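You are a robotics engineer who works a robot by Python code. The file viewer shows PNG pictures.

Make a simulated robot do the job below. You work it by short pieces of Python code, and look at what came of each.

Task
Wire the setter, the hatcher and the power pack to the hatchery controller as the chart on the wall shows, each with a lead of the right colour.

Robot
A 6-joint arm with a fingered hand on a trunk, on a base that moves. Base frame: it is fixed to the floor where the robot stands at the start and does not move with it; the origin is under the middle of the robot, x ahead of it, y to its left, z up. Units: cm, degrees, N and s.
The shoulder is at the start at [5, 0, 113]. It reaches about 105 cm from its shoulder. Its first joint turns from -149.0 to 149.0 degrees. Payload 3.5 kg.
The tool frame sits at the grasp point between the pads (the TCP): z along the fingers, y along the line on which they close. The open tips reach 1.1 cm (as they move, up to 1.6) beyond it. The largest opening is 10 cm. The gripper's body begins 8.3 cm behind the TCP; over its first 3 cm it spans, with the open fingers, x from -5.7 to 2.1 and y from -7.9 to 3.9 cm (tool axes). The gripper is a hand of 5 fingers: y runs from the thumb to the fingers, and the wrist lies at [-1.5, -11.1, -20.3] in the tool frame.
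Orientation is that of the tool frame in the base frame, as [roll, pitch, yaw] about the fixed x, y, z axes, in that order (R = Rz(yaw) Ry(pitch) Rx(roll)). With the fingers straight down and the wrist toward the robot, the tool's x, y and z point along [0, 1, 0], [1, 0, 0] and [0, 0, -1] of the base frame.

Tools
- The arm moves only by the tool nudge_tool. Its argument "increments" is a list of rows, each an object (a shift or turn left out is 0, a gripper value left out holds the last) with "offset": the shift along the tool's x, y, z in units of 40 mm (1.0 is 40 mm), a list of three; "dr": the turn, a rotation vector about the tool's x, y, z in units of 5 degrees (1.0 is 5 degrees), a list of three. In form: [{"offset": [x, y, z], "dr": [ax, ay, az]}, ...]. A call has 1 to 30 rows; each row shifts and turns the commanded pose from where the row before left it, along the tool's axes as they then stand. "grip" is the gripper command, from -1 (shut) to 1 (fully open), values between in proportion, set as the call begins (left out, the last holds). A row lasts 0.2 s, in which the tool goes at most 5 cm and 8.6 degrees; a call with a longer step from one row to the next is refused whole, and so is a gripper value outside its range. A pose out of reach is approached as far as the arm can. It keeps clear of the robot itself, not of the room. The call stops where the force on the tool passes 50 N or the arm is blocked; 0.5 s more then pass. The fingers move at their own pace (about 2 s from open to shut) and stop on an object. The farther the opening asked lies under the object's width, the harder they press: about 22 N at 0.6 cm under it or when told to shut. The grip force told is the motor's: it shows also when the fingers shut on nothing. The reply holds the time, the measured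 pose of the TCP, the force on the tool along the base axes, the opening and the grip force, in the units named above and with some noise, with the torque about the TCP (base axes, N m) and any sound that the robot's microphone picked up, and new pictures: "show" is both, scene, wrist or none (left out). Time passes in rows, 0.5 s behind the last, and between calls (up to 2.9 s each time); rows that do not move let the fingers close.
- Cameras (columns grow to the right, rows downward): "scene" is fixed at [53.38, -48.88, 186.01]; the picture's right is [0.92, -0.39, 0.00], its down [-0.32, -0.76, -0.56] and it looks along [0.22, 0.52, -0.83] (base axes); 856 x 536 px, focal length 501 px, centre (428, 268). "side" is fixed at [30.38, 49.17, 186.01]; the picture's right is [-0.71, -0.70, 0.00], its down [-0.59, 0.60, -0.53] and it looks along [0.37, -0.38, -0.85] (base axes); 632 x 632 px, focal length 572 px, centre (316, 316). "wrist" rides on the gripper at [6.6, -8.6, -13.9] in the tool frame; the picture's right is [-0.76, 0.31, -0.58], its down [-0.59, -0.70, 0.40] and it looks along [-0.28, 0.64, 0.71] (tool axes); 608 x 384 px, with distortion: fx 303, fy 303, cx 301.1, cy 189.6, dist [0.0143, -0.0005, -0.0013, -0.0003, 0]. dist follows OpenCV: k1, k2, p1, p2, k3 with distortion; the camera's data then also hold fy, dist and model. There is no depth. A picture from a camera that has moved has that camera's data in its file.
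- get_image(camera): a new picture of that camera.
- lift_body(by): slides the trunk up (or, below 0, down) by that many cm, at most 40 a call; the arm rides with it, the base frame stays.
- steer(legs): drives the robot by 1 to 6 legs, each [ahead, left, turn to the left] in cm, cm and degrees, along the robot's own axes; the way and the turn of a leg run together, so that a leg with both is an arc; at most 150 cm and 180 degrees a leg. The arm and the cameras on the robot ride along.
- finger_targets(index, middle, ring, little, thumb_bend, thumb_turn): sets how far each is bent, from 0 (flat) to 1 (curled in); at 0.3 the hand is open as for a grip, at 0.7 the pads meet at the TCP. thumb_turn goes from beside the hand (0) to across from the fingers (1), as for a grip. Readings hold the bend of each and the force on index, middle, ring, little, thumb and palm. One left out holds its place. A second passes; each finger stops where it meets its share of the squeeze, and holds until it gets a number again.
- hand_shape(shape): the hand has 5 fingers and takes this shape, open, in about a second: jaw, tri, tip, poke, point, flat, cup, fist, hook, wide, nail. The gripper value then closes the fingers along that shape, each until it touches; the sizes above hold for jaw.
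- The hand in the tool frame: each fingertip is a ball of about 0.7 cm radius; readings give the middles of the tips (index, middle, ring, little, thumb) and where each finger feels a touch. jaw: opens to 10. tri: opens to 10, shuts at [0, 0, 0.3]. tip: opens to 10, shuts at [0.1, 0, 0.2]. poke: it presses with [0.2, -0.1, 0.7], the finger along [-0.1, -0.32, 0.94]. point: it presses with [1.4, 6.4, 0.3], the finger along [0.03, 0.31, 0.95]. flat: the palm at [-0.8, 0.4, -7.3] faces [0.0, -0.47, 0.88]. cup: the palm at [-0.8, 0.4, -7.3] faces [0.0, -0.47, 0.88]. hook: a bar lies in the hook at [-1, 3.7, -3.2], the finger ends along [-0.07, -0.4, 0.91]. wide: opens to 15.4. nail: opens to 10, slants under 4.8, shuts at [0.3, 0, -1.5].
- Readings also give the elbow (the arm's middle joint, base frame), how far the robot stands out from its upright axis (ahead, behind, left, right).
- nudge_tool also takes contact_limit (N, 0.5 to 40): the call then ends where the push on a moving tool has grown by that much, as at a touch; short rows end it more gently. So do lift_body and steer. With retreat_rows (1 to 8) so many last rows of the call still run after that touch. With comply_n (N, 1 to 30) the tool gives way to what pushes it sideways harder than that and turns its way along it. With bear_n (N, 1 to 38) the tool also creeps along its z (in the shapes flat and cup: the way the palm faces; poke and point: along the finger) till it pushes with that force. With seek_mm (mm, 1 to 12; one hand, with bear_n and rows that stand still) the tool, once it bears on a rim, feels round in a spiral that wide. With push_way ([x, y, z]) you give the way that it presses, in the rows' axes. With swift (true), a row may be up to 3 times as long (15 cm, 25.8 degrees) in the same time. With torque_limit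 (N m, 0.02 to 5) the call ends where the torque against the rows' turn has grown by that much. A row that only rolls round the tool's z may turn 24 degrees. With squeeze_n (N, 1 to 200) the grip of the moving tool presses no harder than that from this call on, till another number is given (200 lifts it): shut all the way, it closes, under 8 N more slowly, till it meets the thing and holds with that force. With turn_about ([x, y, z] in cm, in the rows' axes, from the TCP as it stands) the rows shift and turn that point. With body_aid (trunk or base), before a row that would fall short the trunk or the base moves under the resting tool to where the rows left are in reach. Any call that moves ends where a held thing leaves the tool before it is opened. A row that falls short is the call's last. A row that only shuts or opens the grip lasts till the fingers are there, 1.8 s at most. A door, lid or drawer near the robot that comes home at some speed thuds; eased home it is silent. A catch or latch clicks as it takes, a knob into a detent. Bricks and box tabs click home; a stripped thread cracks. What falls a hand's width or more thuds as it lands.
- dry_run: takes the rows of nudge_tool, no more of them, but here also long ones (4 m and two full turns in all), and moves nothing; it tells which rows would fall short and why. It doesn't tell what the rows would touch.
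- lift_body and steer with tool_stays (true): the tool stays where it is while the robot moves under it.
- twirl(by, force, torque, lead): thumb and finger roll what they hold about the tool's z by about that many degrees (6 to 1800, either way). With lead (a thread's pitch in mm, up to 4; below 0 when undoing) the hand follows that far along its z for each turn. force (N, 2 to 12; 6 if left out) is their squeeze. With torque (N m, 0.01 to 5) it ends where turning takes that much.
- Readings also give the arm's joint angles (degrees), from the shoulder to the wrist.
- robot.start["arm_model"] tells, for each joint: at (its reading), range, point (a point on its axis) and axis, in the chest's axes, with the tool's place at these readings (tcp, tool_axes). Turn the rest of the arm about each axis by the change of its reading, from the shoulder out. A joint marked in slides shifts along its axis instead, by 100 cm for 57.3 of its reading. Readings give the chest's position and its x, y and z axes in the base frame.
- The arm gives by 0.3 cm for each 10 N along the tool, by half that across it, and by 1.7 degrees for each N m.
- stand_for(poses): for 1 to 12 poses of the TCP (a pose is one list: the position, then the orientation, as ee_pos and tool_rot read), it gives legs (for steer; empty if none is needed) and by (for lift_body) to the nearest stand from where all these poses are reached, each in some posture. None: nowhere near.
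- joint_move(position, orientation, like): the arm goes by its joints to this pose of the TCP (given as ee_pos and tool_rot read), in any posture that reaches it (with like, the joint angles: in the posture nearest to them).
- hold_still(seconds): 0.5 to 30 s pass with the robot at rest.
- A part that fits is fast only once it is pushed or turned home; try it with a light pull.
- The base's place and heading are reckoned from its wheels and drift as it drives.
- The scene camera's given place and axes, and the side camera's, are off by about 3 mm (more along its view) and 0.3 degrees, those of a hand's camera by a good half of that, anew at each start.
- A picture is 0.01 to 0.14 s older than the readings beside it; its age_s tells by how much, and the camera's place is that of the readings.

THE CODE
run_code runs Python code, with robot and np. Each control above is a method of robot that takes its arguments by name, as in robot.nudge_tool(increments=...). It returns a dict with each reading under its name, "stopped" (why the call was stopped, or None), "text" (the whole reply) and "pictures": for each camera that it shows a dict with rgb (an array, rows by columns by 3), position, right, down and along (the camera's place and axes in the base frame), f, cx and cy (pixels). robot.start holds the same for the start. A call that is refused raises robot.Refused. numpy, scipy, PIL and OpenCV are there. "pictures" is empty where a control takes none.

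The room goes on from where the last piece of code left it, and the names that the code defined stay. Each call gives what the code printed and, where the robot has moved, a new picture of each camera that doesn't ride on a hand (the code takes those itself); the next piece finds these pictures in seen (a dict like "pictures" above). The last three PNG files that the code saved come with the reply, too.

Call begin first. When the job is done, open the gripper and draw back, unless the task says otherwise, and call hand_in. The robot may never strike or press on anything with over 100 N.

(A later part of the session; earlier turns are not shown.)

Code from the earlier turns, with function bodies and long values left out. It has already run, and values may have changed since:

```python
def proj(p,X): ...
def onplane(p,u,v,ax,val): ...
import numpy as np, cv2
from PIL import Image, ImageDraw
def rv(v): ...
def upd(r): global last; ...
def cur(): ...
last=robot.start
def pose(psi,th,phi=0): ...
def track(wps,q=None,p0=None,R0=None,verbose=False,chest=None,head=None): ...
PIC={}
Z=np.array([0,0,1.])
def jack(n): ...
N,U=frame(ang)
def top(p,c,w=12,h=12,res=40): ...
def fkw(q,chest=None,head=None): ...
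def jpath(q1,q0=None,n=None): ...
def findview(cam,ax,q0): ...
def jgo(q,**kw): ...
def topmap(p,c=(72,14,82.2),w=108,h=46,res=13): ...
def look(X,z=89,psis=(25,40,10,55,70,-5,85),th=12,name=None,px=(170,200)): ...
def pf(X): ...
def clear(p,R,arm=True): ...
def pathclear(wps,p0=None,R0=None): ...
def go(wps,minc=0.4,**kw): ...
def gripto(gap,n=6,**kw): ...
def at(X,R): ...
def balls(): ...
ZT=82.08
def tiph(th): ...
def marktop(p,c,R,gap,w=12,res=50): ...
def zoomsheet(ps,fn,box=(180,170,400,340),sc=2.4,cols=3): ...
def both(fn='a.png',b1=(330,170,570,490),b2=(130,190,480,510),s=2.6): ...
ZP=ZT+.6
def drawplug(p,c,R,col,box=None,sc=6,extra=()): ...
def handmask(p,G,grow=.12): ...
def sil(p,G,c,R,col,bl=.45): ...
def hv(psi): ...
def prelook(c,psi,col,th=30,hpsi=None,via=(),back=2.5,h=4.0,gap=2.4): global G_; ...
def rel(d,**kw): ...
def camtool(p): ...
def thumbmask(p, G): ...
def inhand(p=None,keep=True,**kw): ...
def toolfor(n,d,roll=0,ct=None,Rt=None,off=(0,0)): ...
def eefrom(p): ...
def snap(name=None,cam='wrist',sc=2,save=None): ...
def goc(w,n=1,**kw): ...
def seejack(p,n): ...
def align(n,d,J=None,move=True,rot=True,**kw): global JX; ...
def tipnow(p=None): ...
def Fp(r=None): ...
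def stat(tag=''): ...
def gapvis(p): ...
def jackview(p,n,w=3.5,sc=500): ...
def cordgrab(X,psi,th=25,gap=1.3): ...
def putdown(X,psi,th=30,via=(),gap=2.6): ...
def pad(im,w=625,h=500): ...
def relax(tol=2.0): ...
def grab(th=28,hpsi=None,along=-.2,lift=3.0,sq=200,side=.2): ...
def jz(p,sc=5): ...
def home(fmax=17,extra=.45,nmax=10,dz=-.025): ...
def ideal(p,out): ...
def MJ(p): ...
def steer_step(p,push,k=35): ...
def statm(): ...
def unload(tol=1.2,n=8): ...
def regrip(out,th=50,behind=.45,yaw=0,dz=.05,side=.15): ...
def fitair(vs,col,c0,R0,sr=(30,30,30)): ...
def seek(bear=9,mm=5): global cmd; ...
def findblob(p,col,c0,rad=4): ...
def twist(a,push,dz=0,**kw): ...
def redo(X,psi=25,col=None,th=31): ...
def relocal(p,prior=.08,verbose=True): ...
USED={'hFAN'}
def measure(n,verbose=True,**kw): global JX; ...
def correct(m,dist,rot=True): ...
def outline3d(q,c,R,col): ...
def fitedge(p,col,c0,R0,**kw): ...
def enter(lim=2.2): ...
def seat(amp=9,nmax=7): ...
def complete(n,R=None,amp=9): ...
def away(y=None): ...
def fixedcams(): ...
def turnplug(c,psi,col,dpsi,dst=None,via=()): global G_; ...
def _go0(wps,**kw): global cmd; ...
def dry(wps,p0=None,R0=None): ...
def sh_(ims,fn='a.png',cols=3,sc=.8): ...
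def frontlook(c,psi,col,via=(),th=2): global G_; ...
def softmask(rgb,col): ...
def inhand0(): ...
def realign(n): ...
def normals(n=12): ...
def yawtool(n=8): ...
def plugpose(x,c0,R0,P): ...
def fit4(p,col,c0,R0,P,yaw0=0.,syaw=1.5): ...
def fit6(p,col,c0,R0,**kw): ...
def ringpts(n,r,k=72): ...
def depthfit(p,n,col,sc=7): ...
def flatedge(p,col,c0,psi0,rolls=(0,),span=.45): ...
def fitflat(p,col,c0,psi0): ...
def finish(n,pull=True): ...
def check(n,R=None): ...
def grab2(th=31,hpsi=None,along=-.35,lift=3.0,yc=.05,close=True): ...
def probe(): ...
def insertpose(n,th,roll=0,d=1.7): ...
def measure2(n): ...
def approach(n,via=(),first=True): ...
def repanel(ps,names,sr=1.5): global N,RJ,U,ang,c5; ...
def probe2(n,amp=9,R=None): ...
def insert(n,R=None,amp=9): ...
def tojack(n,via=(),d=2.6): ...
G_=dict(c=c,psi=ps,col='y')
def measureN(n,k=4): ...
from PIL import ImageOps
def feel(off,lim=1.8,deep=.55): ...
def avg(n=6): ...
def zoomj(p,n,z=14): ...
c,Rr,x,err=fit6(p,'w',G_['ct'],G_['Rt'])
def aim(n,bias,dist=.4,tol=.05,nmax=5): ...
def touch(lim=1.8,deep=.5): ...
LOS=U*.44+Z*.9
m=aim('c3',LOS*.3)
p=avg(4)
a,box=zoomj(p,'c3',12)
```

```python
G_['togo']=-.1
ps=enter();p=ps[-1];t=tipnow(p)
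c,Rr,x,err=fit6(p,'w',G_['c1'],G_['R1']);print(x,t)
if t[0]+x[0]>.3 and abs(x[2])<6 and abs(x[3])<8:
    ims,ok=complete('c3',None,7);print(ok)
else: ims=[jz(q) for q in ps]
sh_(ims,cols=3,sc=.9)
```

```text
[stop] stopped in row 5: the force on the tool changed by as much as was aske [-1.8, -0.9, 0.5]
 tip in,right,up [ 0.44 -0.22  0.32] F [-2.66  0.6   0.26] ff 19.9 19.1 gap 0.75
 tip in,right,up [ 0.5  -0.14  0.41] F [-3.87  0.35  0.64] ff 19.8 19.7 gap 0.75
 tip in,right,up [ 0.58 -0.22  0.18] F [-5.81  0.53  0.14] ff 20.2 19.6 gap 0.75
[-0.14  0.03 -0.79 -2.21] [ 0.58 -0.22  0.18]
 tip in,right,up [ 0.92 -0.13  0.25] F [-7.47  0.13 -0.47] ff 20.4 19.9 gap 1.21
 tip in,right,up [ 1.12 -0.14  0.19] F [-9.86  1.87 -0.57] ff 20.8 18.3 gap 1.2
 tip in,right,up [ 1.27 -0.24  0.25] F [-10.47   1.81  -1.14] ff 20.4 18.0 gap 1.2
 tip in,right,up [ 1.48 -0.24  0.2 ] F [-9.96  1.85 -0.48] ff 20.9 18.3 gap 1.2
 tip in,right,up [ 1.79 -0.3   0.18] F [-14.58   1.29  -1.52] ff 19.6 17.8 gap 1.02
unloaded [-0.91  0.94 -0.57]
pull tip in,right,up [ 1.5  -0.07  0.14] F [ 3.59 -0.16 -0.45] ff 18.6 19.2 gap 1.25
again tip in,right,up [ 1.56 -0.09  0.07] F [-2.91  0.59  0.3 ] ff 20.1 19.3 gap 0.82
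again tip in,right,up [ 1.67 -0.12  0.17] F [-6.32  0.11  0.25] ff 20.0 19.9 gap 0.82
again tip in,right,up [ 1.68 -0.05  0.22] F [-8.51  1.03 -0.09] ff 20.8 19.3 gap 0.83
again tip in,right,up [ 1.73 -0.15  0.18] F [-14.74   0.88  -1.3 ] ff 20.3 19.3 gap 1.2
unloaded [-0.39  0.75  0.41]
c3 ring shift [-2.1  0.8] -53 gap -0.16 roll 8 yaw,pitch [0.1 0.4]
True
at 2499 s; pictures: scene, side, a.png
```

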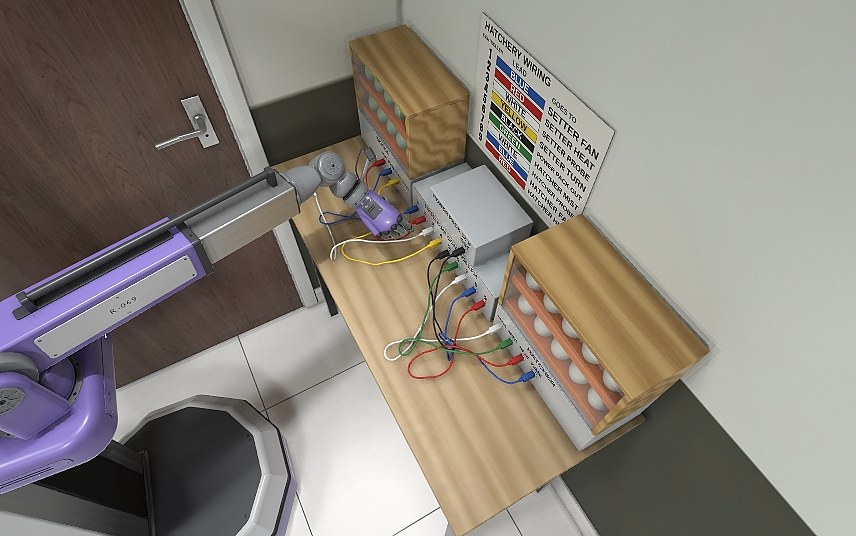

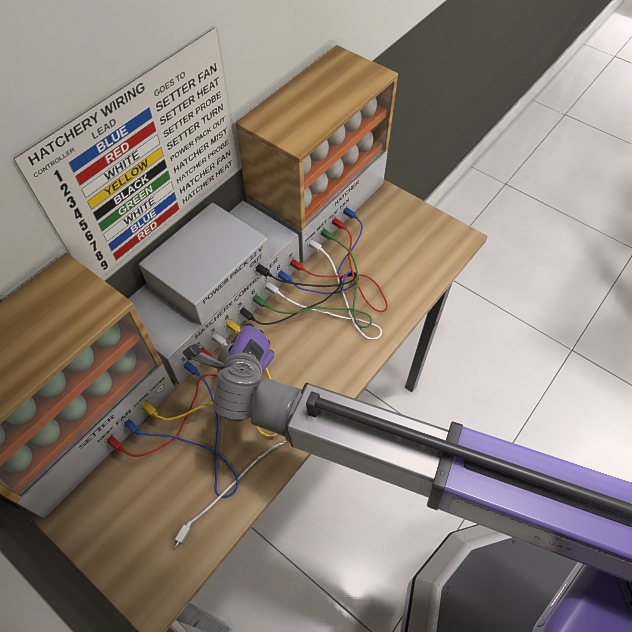

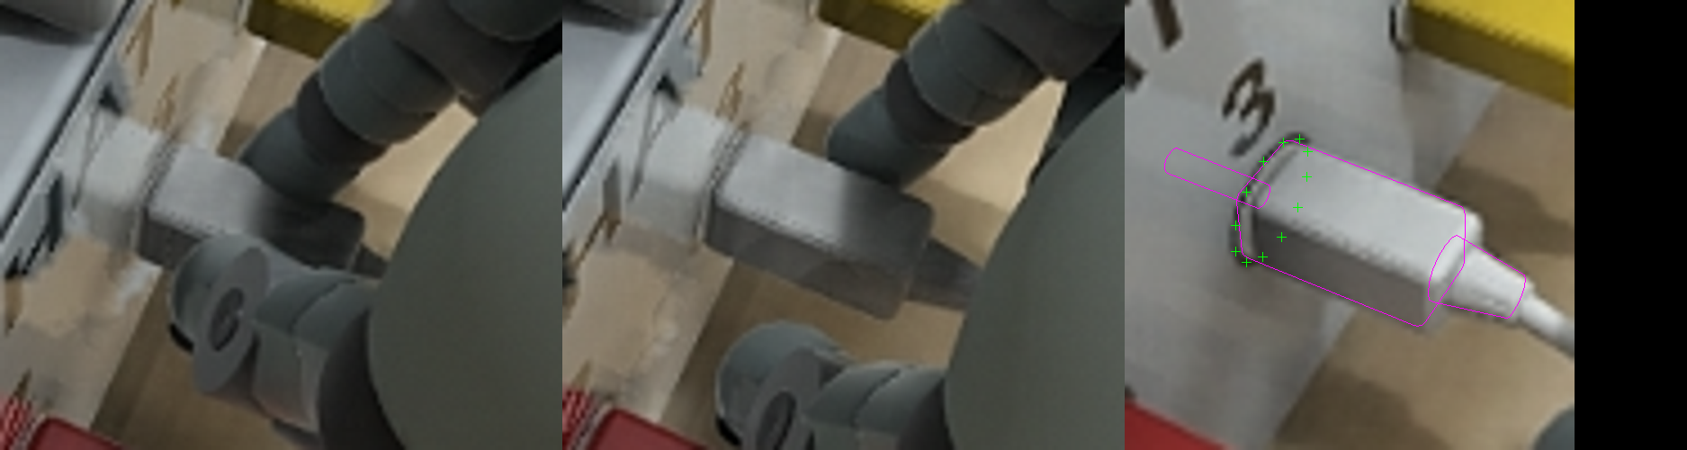

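```python
print(USED)
sd=robot.get_image(camera='side')['pictures']['side']
t=top(sd,np.array([64,46,ZT+.6]),w=34,h=30,res=25)
print(onplane(sd,183,533,2,ZP),onplane(sd,174,551,2,ZP),onplane(sd,190,521,2,ZP))
Image.fromarray(np.array(t)).save('a.png')
```

```text
{'c9', 'hFAN', 'hHEAT', 'OUT', 'sTURN', 'c1', 'c7', 'sFAN', 'c2', 'hPROBE', 'hMIST', 'sHEAT', 'c5', 'c3', 'c8', 'c4', 'c6'}
[61.28 50.44 82.68] [60.07 53.33 82.68] [61.98 48.34 82.68]
at 2499 s; pictures: a.png
```

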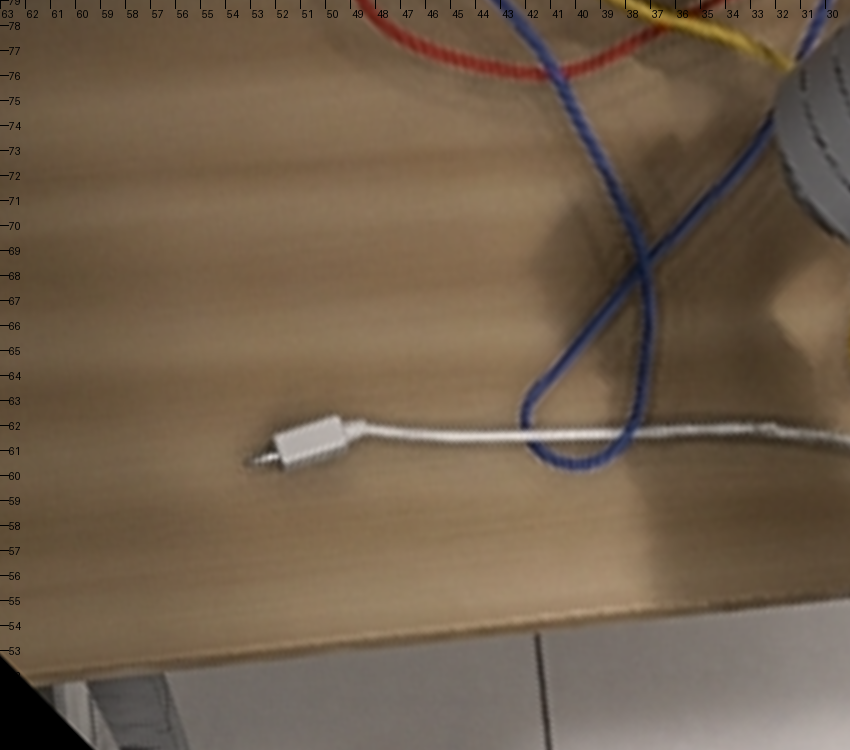

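```python
c=np.array([61.3,50.6,ZP])
via=[at([70,30,96],pose(35,33)),at([63,42,94],pose(90,33))]
wps=via+[at(c-hv(110)*3+Z*4,pose(110,33)),at(c+Z*.4,pose(110,33))]
print(track(wps));print(pathclear(wps));print(dry(wps))
wb=[at(c+Z*4,pose(110,33)),at([67,46,90],pose(70,33)),at([73,39,90],pose(25,33)),toolfor('sPROBE',2.6,roll=4,ct=G_['ct'],Rt=pose(0,33).T),toolfor('sPROBE',-1.4,roll=4,ct=G_['ct'],Rt=pose(0,33).T)]
print(track(wps+wb));print(pathclear(wb,*wps[-1]))
for rr in (-4,0,4,8,12): print(rr,clear(*toolfor('sPROBE',-1.4,roll=rr,ct=G_['ct'],Rt=pose(0,33).T)))
```

```text
(np.float64(9.6), np.float64(6.3), array([-27.71,  77.4 ,   0.  ,   7.6 ,  34.61, -38.26,  -0.97]))
(1.52, 'table', 10)
every row is in reach
fingertips at the last pose, as now bent (base frame): [[63.2, 51.2, 83.0], [61.2, 47.6, 85.5], [61.3, 45.8, 85.5], [61.9, 44.7, 85.6], [59.6, 49.8, 83.1]]
(np.float64(6.9), np.float64(7.8), array([-30.55,  83.4 ,   0.  ,  16.7 , -44.84, -75.71, 135.54]))
(1.85, 'setter', 0)
-4 (1.85, 'setter', 0)
0 (1.85, 'setter', 0)
4 (1.85, 'setter', 0)
8 (1.85, 'setter', 0)
12 (1.85, 'setter', 0)
at 2499 s; pictures: scene, side
```

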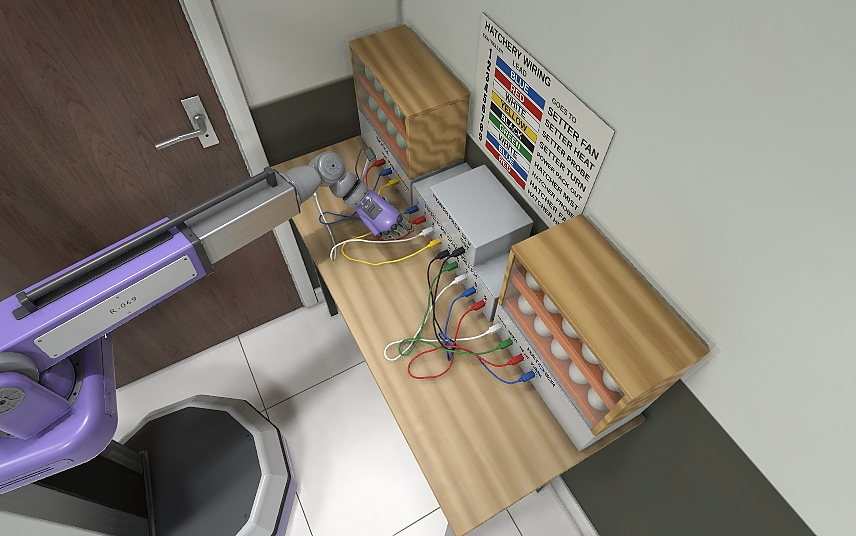

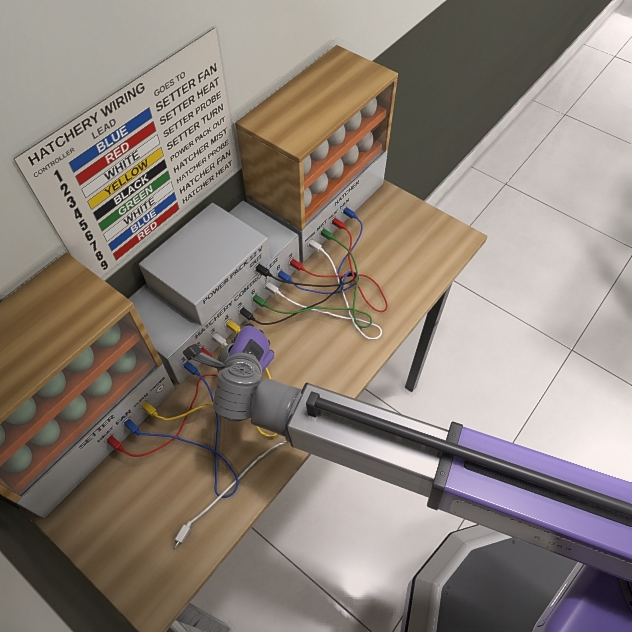

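```python
via=[at([70,30,96],pose(35,35)),at([63,42,94],pose(90,35))]
im=prelook([61.3,50.6],110,'w',th=35,back=3,via=via)
p=snap('x')
o=flatedge(PIC['pre'],'w',G_['c'],G_['psi'],span=.36)[0];print(o[2],o[3],o[0]);G_.update(c=o[2],psi=o[3])
sh_([im,drawplug(PIC['pre'],G_['c'],rv([0,0,G_['psi']]),'w'),p],cols=3,sc=1)
```

```text
plug [60.98 50.9  82.68] 106.7 err 0.0175 gap 2.62 [0.04, 1.96, 0.39] [-0.06, -1.98, 0.32]
[60.96 50.91 82.68] 107.01134556426797 -8.352142334565954
at 2504 s; pictures: scene, side, a.png
```

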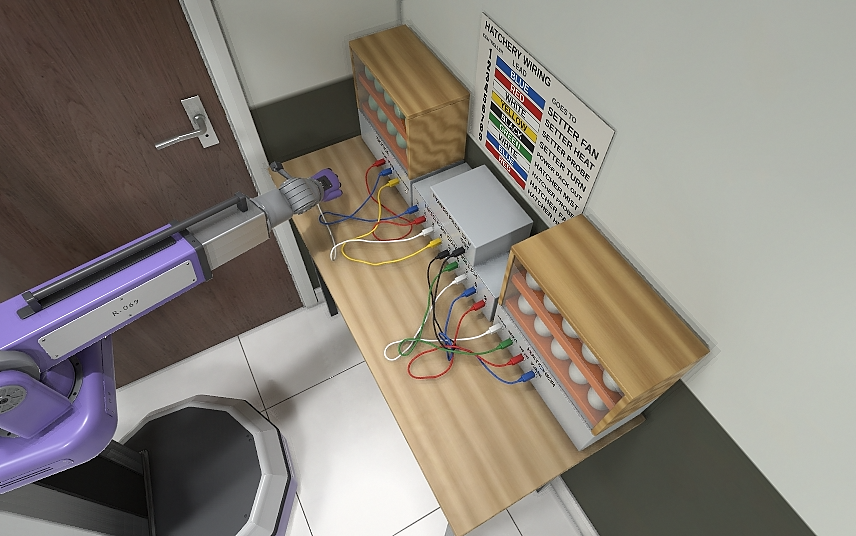

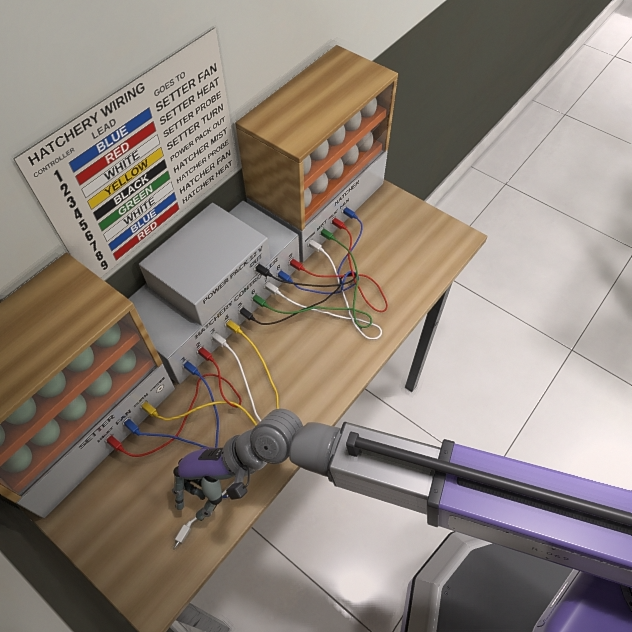

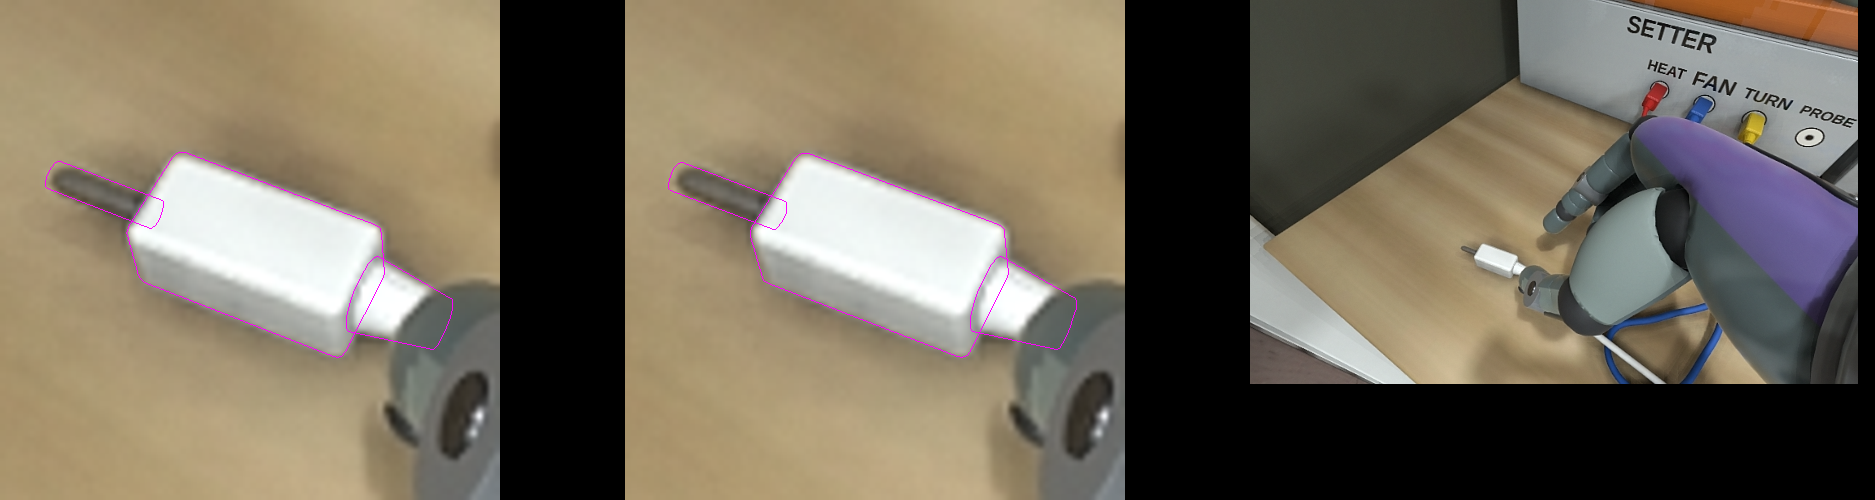

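```python
ims=grab2(th=35)
print(last['finger forces'],last.get('touch'))
sh_(ims,cols=3,sc=1)
```

```text
centring -0.09317502765072269 -0.16999946699172042 psi 107.2 -7.3
down [82.94 83.05] [0.0, 0.0, 0.1, 0.0, 2.6, 0.0] [-0.3, -0.66, 2.34] [None, None, None, None, [-0.49, -2.04, 1.26]]
t 2516.6 pos [61.05, 50.15, 83.1] rot [180.0, -34.8, 107.3] F [1.0, 1.4, 0.1] gap 0.84 gf 9.8 ff [9.4, 0.1, 0.0, 0.0, 10.3, 0.0] q [-27.8, 76.7, 0.0, 7.2, 35.0, -36.1, 1.4]   
in hand [ 0.23 -0.27  0.74] [-0.02  0.27  0.    0.    0.   -0.01] -6.8234671870145265
lifted 0.79 10.6 [0.06, 1.12, 0.27] [0.11, -1.19, 0.18]
[8.9, 0.0, 0.1, 0.0, 8.9, 0.0] [[0.13, 0.67, 0.33], None, None, None, [0.01, -0.67, 0.25]]
at 2518 s; pictures: scene, side, a.png
```

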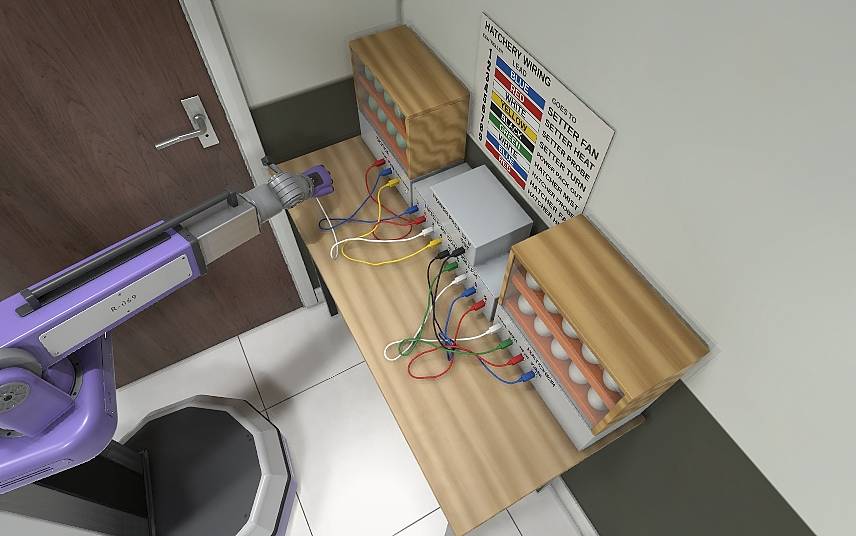

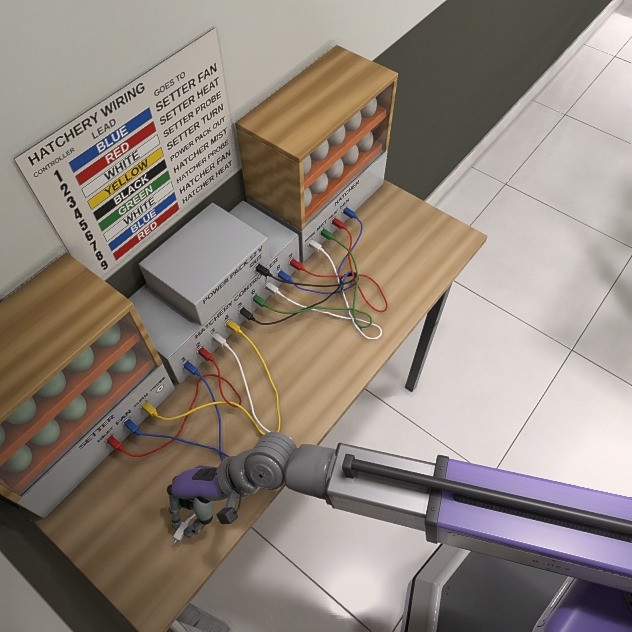

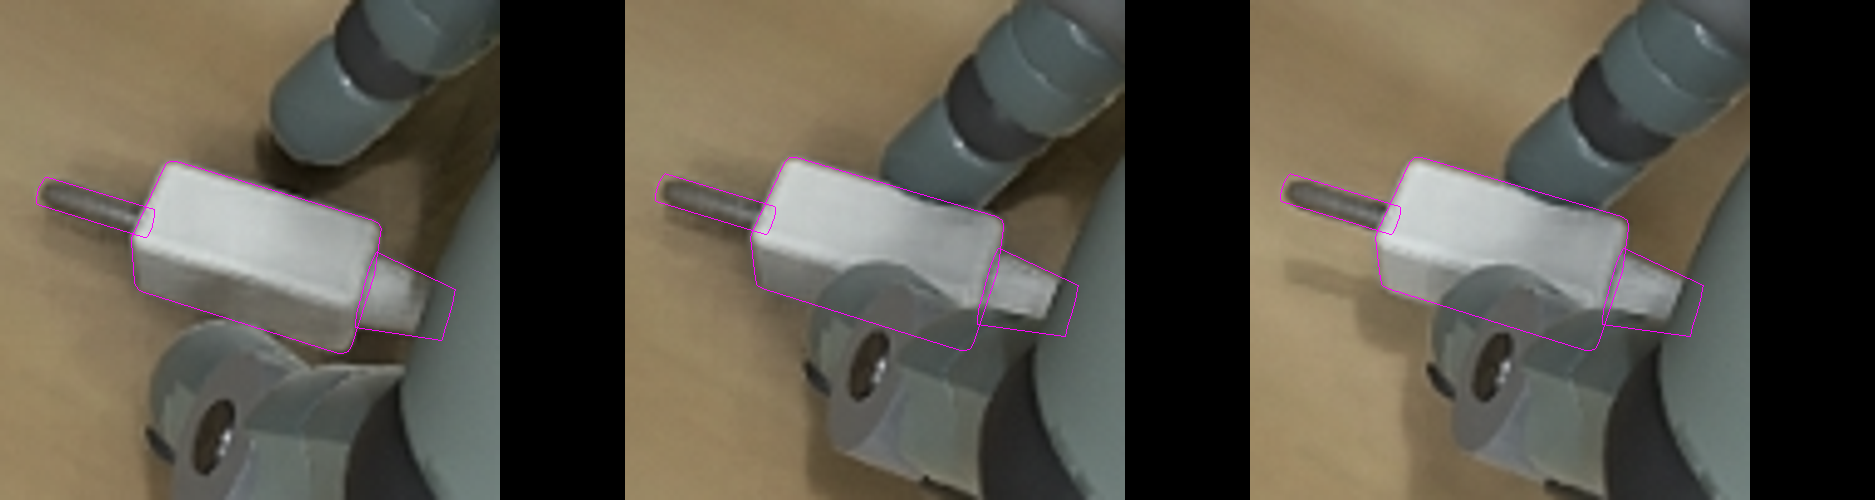

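```python
G_['roll']=4
via=[at([66,47,90],pose(75,35)),at([72,40,91],pose(30,35)),toolfor('sPROBE',3.0,roll=4,ct=G_['ct'],Rt=pose(0,35).T,off=(0,2))]
print(track(via),pathclear(via))
go(via,step=1.2,astep=4,quiet=True,contact_limit=5);print(last['stopped'])
upd(robot.hold_still(seconds=.6));print(last['finger_gap'],last['finger forces'],last['mean force'],last['fingertips'][0],last['fingertips'][4])
m=measure('sPROBE',False)
sh_([m[3],PIC['al']],cols=2,sc=1.2)
```

```text
(np.float64(14.8), np.float64(7.3), array([-31.58,  84.2 ,   0.  ,  14.07, -45.94, -75.9 , 137.2 ])) (4.64, 'table', 10)
None
0.69 [8.7, 0.1, 0.0, 0.0, 8.7, 0.0] [0.28, 0.13, -0.26] [0.26, 1.0, 0.31] [0.09, -1.14, 0.27]
  go in 3.14 right -0.13 up -1.81 | yaw 0.9 pitch 4.1 | shift [0.03 0.03 0.68 4.03] err -7.034 score 0.89 ybias -0.19
at 2529 s; pictures: scene, side, a.png
```

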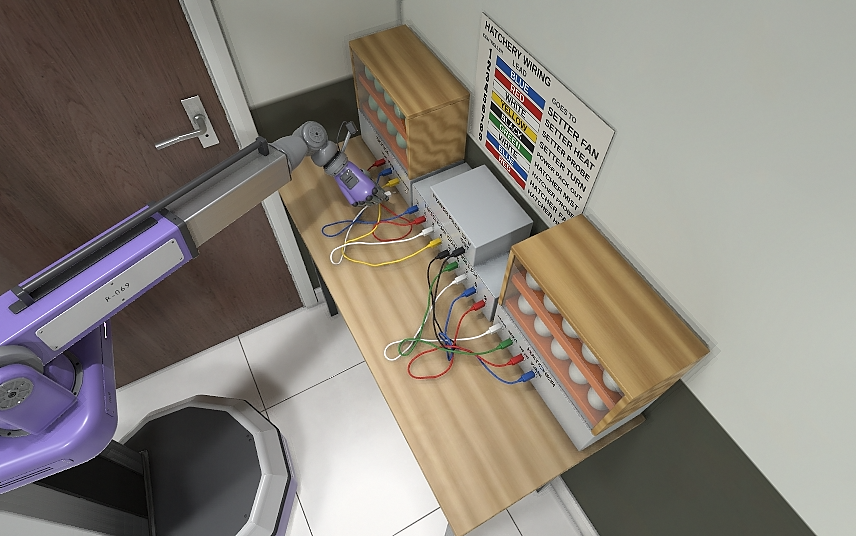

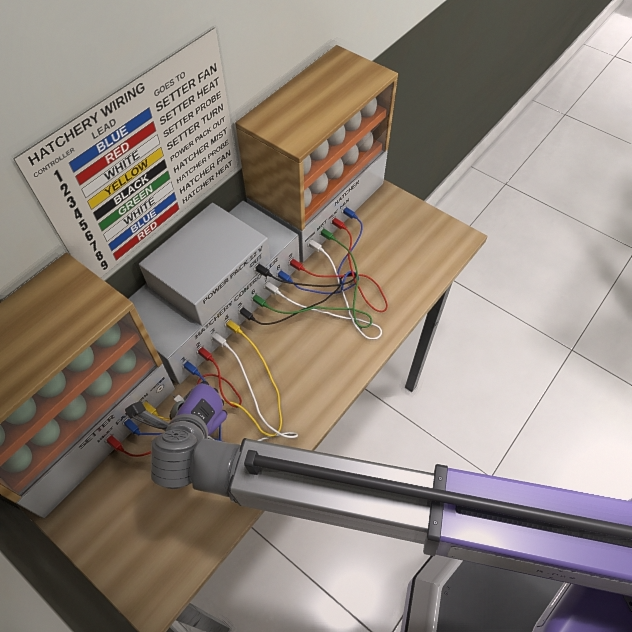

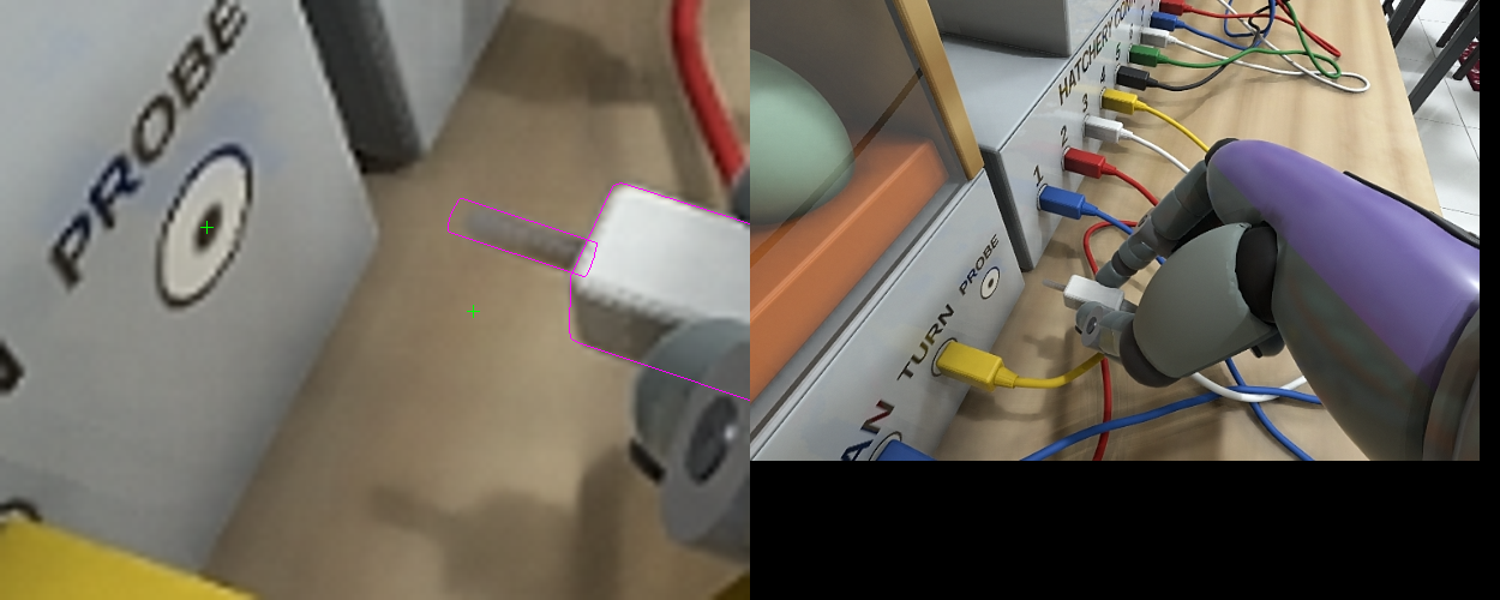

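```python
ims=approach('sPROBE',first=False)
e,Rw=cur();print('clear at seat',clear(e+N*(G_['togo']+1.6),Rw))
p=avg(4);a,box=zoomj(p,'sPROBE',9)
print(last['finger forces'],last['mean force'])
sh_([ims[1],a,p],cols=3,sc=1)
```

```text
go in 3.14 right -0.13 up -1.81 | yaw 0.8 pitch 4.1 | shift [0.03 0.02 0.67 4.  ] err -6.879 score 0.89 ybias -0.19
  go in 1.58 right -0.08 up -0.26 | yaw -0.7 pitch 0.1 | shift [0.   0.03 0.1  3.72] err -6.959 score 0.87 ybias -0.21
  go in 0.75 right 0.05 up 0.19 | yaw -0.4 pitch -1.6 | shift [ 0.01  0.03 -0.39  2.15] err -5.923 score 0.83 ybias -0.15
  go in 0.75 right 0.05 up 0.18 | yaw -0.4 pitch -1.5 | shift [ 0.01  0.03 -0.35  2.31] err -6.201 score 0.84 ybias -0.15
  go in 0.46 right -0.17 up -0.08 | yaw -2.3 pitch -0.4 | shift [ 0.05  0.   -2.24  3.54] err -6.857 score 0.85 ybias -0.13
  go in 0.46 right -0.17 up -0.08 | yaw -2.3 pitch -0.5 | shift [ 0.05  0.   -2.23  3.46] err -6.772 score 0.85 ybias -0.13
  go in 0.53 right 0.05 up 0.06 | yaw -1.9 pitch -0.9 | shift [ 0.05  0.01 -1.84  3.11] err -6.843 score 0.84 ybias -0.14
  go in 0.56 right 0.11 up 0.06 | yaw -1.1 pitch -1.3 | shift [ 0.02  0.03 -1.06  2.7 ] err -6.705 score 0.84 ybias -0.17
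  go in 0.59 right 0.07 up -0.06 | yaw -0.8 pitch -1.0 | shift [ 0.01  0.03 -0.71  2.81] err -6.723 score 0.84 ybias -0.18
  go in 0.59 right 0.07 up -0.06 | yaw -0.8 pitch -1.0 | shift [ 0.01  0.03 -0.68  2.86] err -6.431 score 0.84 ybias -0.18
clear at seat (1.36, 'setter', 17)
[233.87 229.61] cam rel jack (N,U,Z) [-5.24  7.72 16.1 ]
[8.6, 0.1, 0.0, 0.0, 8.7, 0.1] [-0.06, 0.06, 0.0]
at 2539 s; pictures: scene, side, a.png
```

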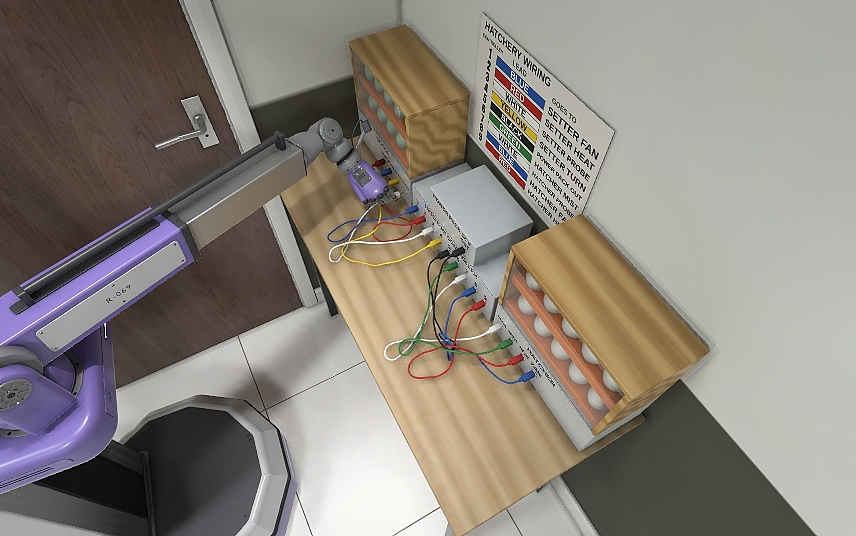

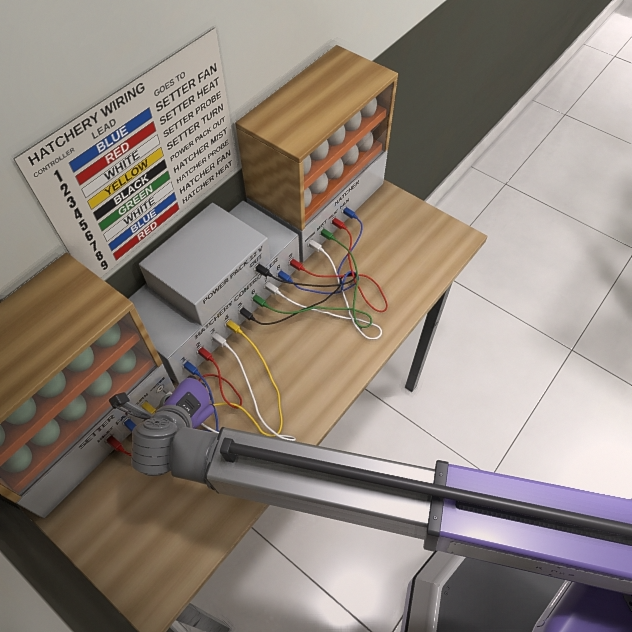

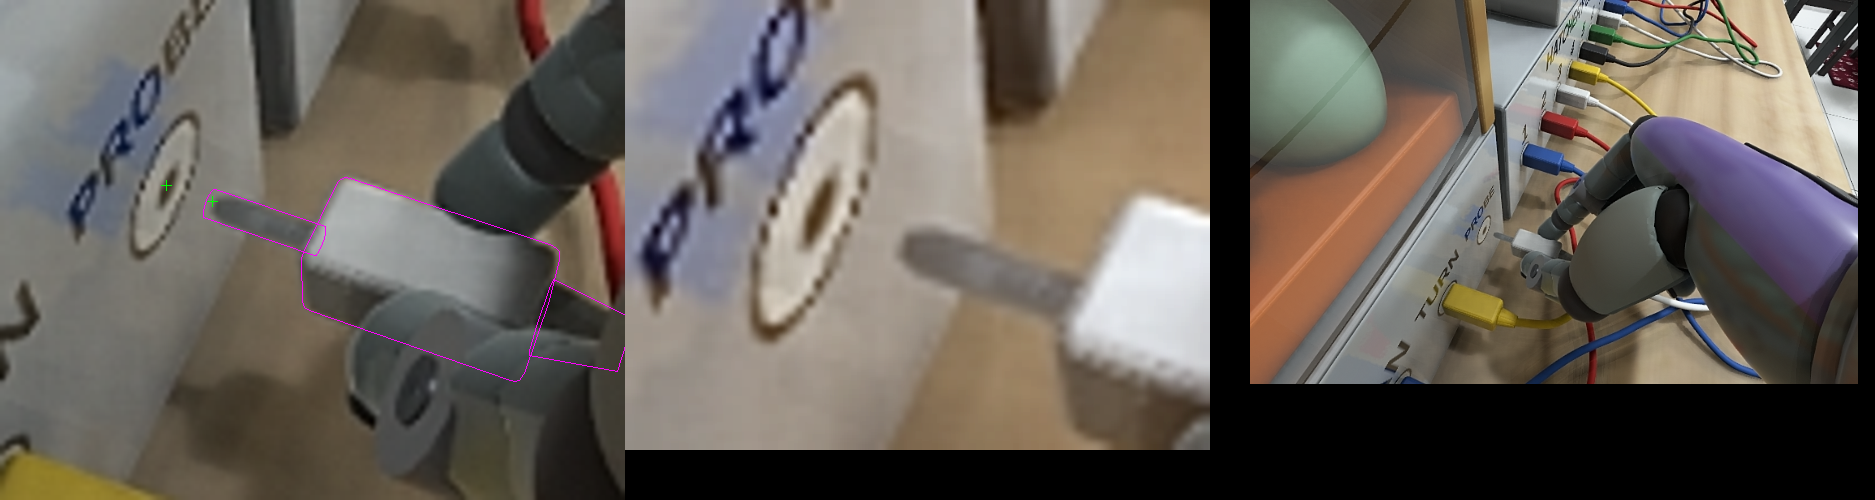

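```python
m=aim('sPROBE',LOS*.25,dist=.45,tol=.07,nmax=4)
st,p=touch()
p=avg(4);a,box=zoomj(p,'sPROBE',12)
sh_([m[3],a],cols=2,sc=1.0)
```

```text
go in 0.58 right 0.08 up -0.08 | yaw -0.6 pitch -0.7 | shift [ 0.01  0.03 -0.53  3.17] err -6.351 score 0.84 ybias -0.18
  go in 0.59 right 0.07 up -0.06 | yaw -0.8 pitch -1.0 | shift [ 0.01  0.03 -0.69  2.86] err -6.464 score 0.84 ybias -0.18
  go in 0.47 right 0.05 up -0.21 | yaw -0.2 pitch -0.1 | shift [ 0.01  0.04 -0.13  3.68] err -6.858 score 0.83 ybias -0.18
  go in 0.47 right 0.06 up -0.23 | yaw -0.1 pitch 0.3 | shift [0.   0.04 0.01 4.01] err -6.659 score 0.83 ybias -0.19
  [stop] stopped in row 11: the force on the tool changed by as much as was ask [-0.8, -1.1, -0.2]
 tip in,right,up [-0.09 -0.31  0.23] F [-0.4   0.02 -0.14] ff 8.9 9.3 gap 0.6
[244.07 230.33] cam rel jack (N,U,Z) [-4.7   7.9  16.22]
at 2545 s; pictures: scene, side, a.png
```

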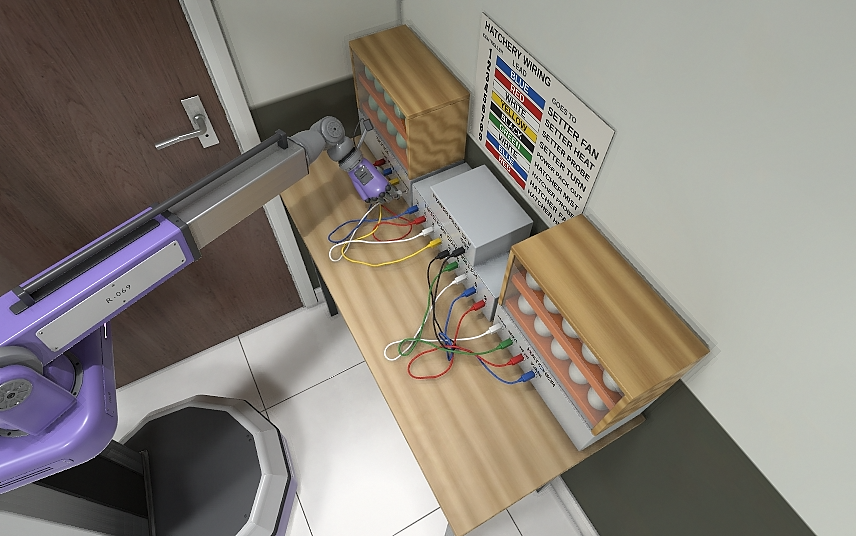

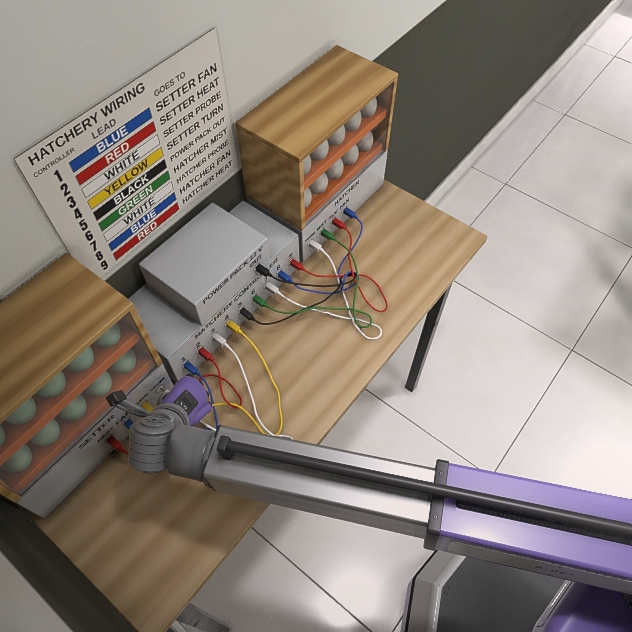

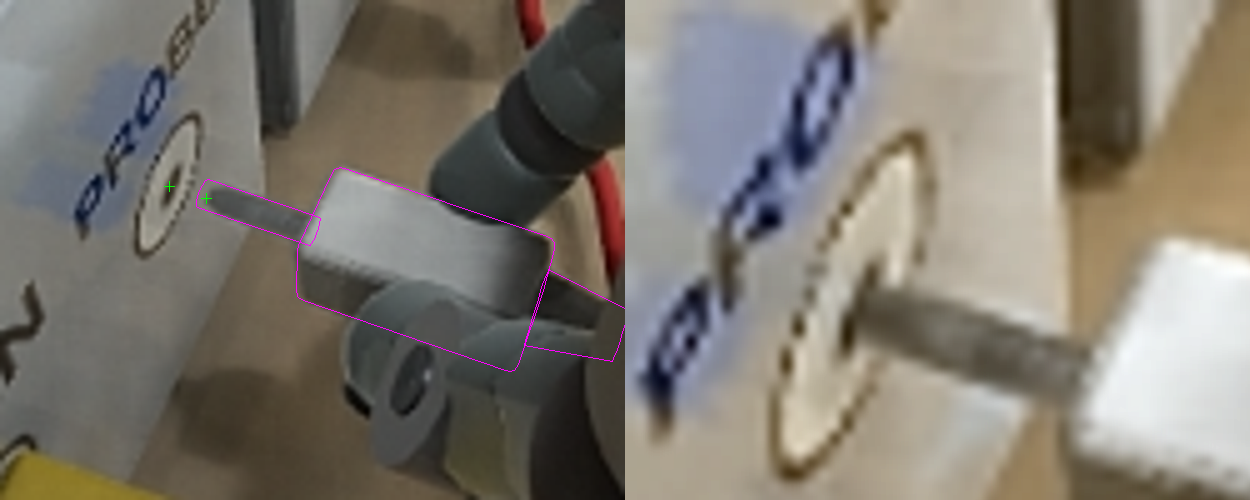

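```python
G_['togo']=.09
st,p=touch(lim=2.2,deep=.45)
p=avg(4);a,box=zoomj(p,'sPROBE',12)
c,Rr,x,err=fit6(p,'w',G_['c1'],G_['R1']);print(x)
sh_([a],cols=1,sc=1.2)
```

```text
[stop] stopped in row 8: the force on the tool changed by as much as was aske [0.4, 1.8, 0.2]
 tip in,right,up [ 0.26 -0.22  0.42] F [ 0.34 -1.76  0.61] ff 21.5 23.2 gap 0.41
[248.96 234.84] cam rel jack (N,U,Z) [-4.38  7.83 16.4 ]
[-0.05 -0.08  0.32  0.02]
at 2547 s; pictures: scene, side, a.png
```

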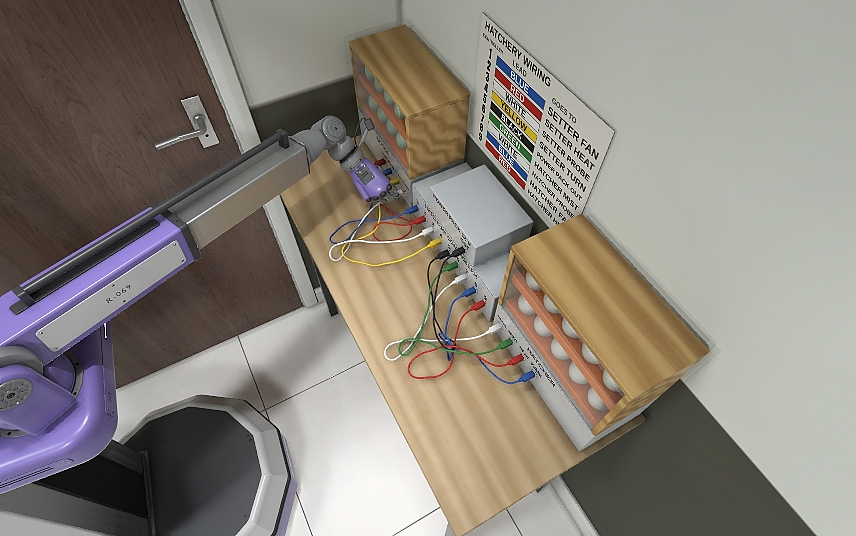

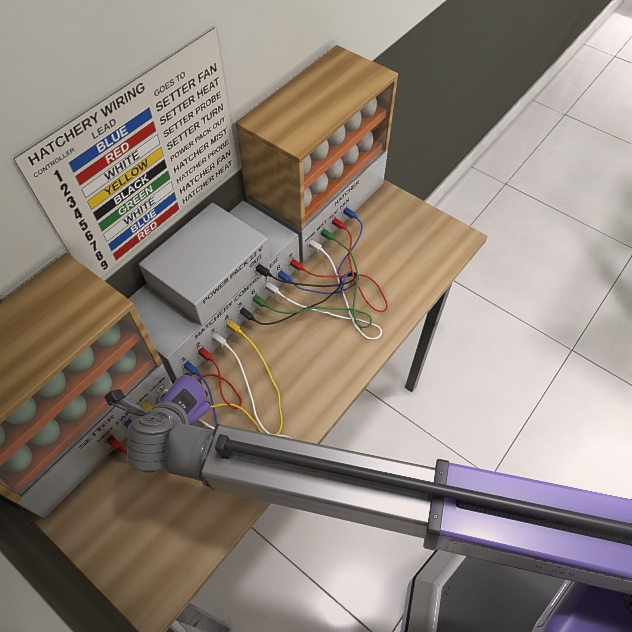

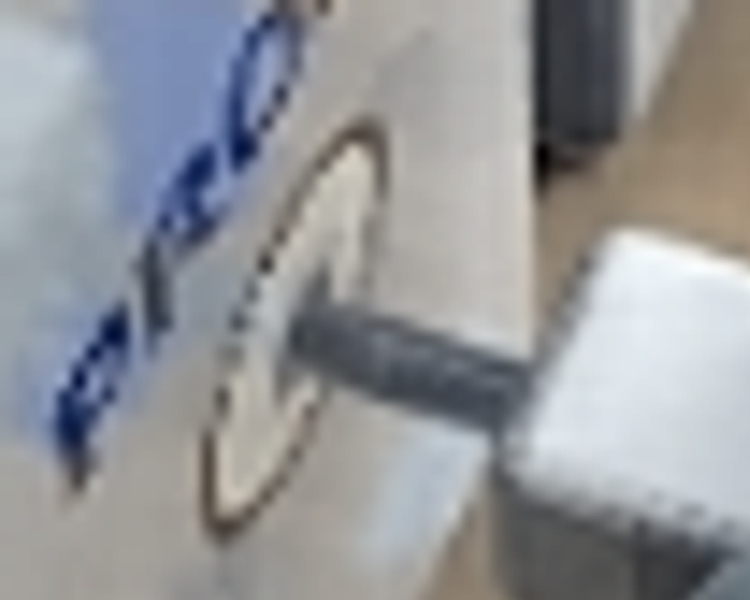

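```python
rel(U*.08,step=.1);stat()
G_['togo']=-.1
ps=enter();p=ps[-1];t=tipnow(p)
c,Rr,x,err=fit6(p,'w',G_['c1'],G_['R1']);print(x,t)
if t[0]+x[0]>.3 and abs(x[2])<6 and abs(x[3])<8:
    ims,ok=complete('sPROBE',None,7);print(ok)
else: ims=[jz(q) for q in ps]
sh_(ims,cols=3,sc=.9)
```

```text
tip in,right,up [ 0.27 -0.24  0.34] F [-0.38 -1.51  0.7 ] ff 9.8 11.3 gap 0.56
  [stop] stopped in row 4: the force on the tool changed by as much as was aske [-1.7, 1.3, -0.1]
 tip in,right,up [ 0.39 -0.31  0.24] F [-0.92 -2.08  0.96] ff 20.9 23.3 gap 0.67
 tip in,right,up [ 0.41 -0.24  0.43] F [-3.24 -1.47  0.68] ff 21.4 22.3 gap 0.71
 tip in,right,up [ 0.65 -0.32  0.36] F [-2.84 -0.6   0.76] ff 20.5 21.1 gap 0.62
 tip in,right,up [ 0.71 -0.38  0.35] F [-2.83 -0.    0.58] ff 20.4 20.7 gap 0.62
 tip in,right,up [ 0.83 -0.27  0.48] F [-6.51  0.67  0.68] ff 20.8 20.3 gap 0.62
[-0.11 -0.16 -0.8  -2.99] [ 0.83 -0.27  0.48]
 tip in,right,up [ 1.1  -0.4   0.31] F [-10.77   0.16   0.81] ff 21.4 21.6 gap 0.63
 tip in,right,up [ 1.46 -0.37  0.39] F [-8.74  1.39 -0.73] ff 21.0 19.4 gap 0.6
 tip in,right,up [ 1.56 -0.3   0.18] F [-11.61   0.27   0.55] ff 21.0 20.6 gap 0.56
 tip in,right,up [ 1.68 -0.23  0.22] F [-17.09   2.61  -0.08] ff 23.2 20.9 gap 0.72
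unloaded [ 0.23 -0.03  0.51]
pull tip in,right,up [ 1.35 -0.24  0.16] F [ 3.21  1.29 -0.44] ff 21.1 20.0 gap 0.65
again tip in,right,up [ 1.67 -0.21  0.2 ] F [-3.83  0.72  0.64] ff 20.5 19.8 gap 0.53
again tip in,right,up [ 1.58 -0.21  0.36] F [-6.92  1.79  0.41] ff 21.2 19.7 gap 0.52
again tip in,right,up [ 1.78 -0.2   0.3 ] F [-10.07   1.2    1.75] ff 21.6 20.3 gap 0.52
unloaded [-0.5   0.81  0.4 ]
sPROBE ring shift [-0.5 -0.9] -63 gap -0.16 roll 5 yaw,pitch [ 0.  -0.1]
True
at 2585 s; pictures: scene, side, a.png
```

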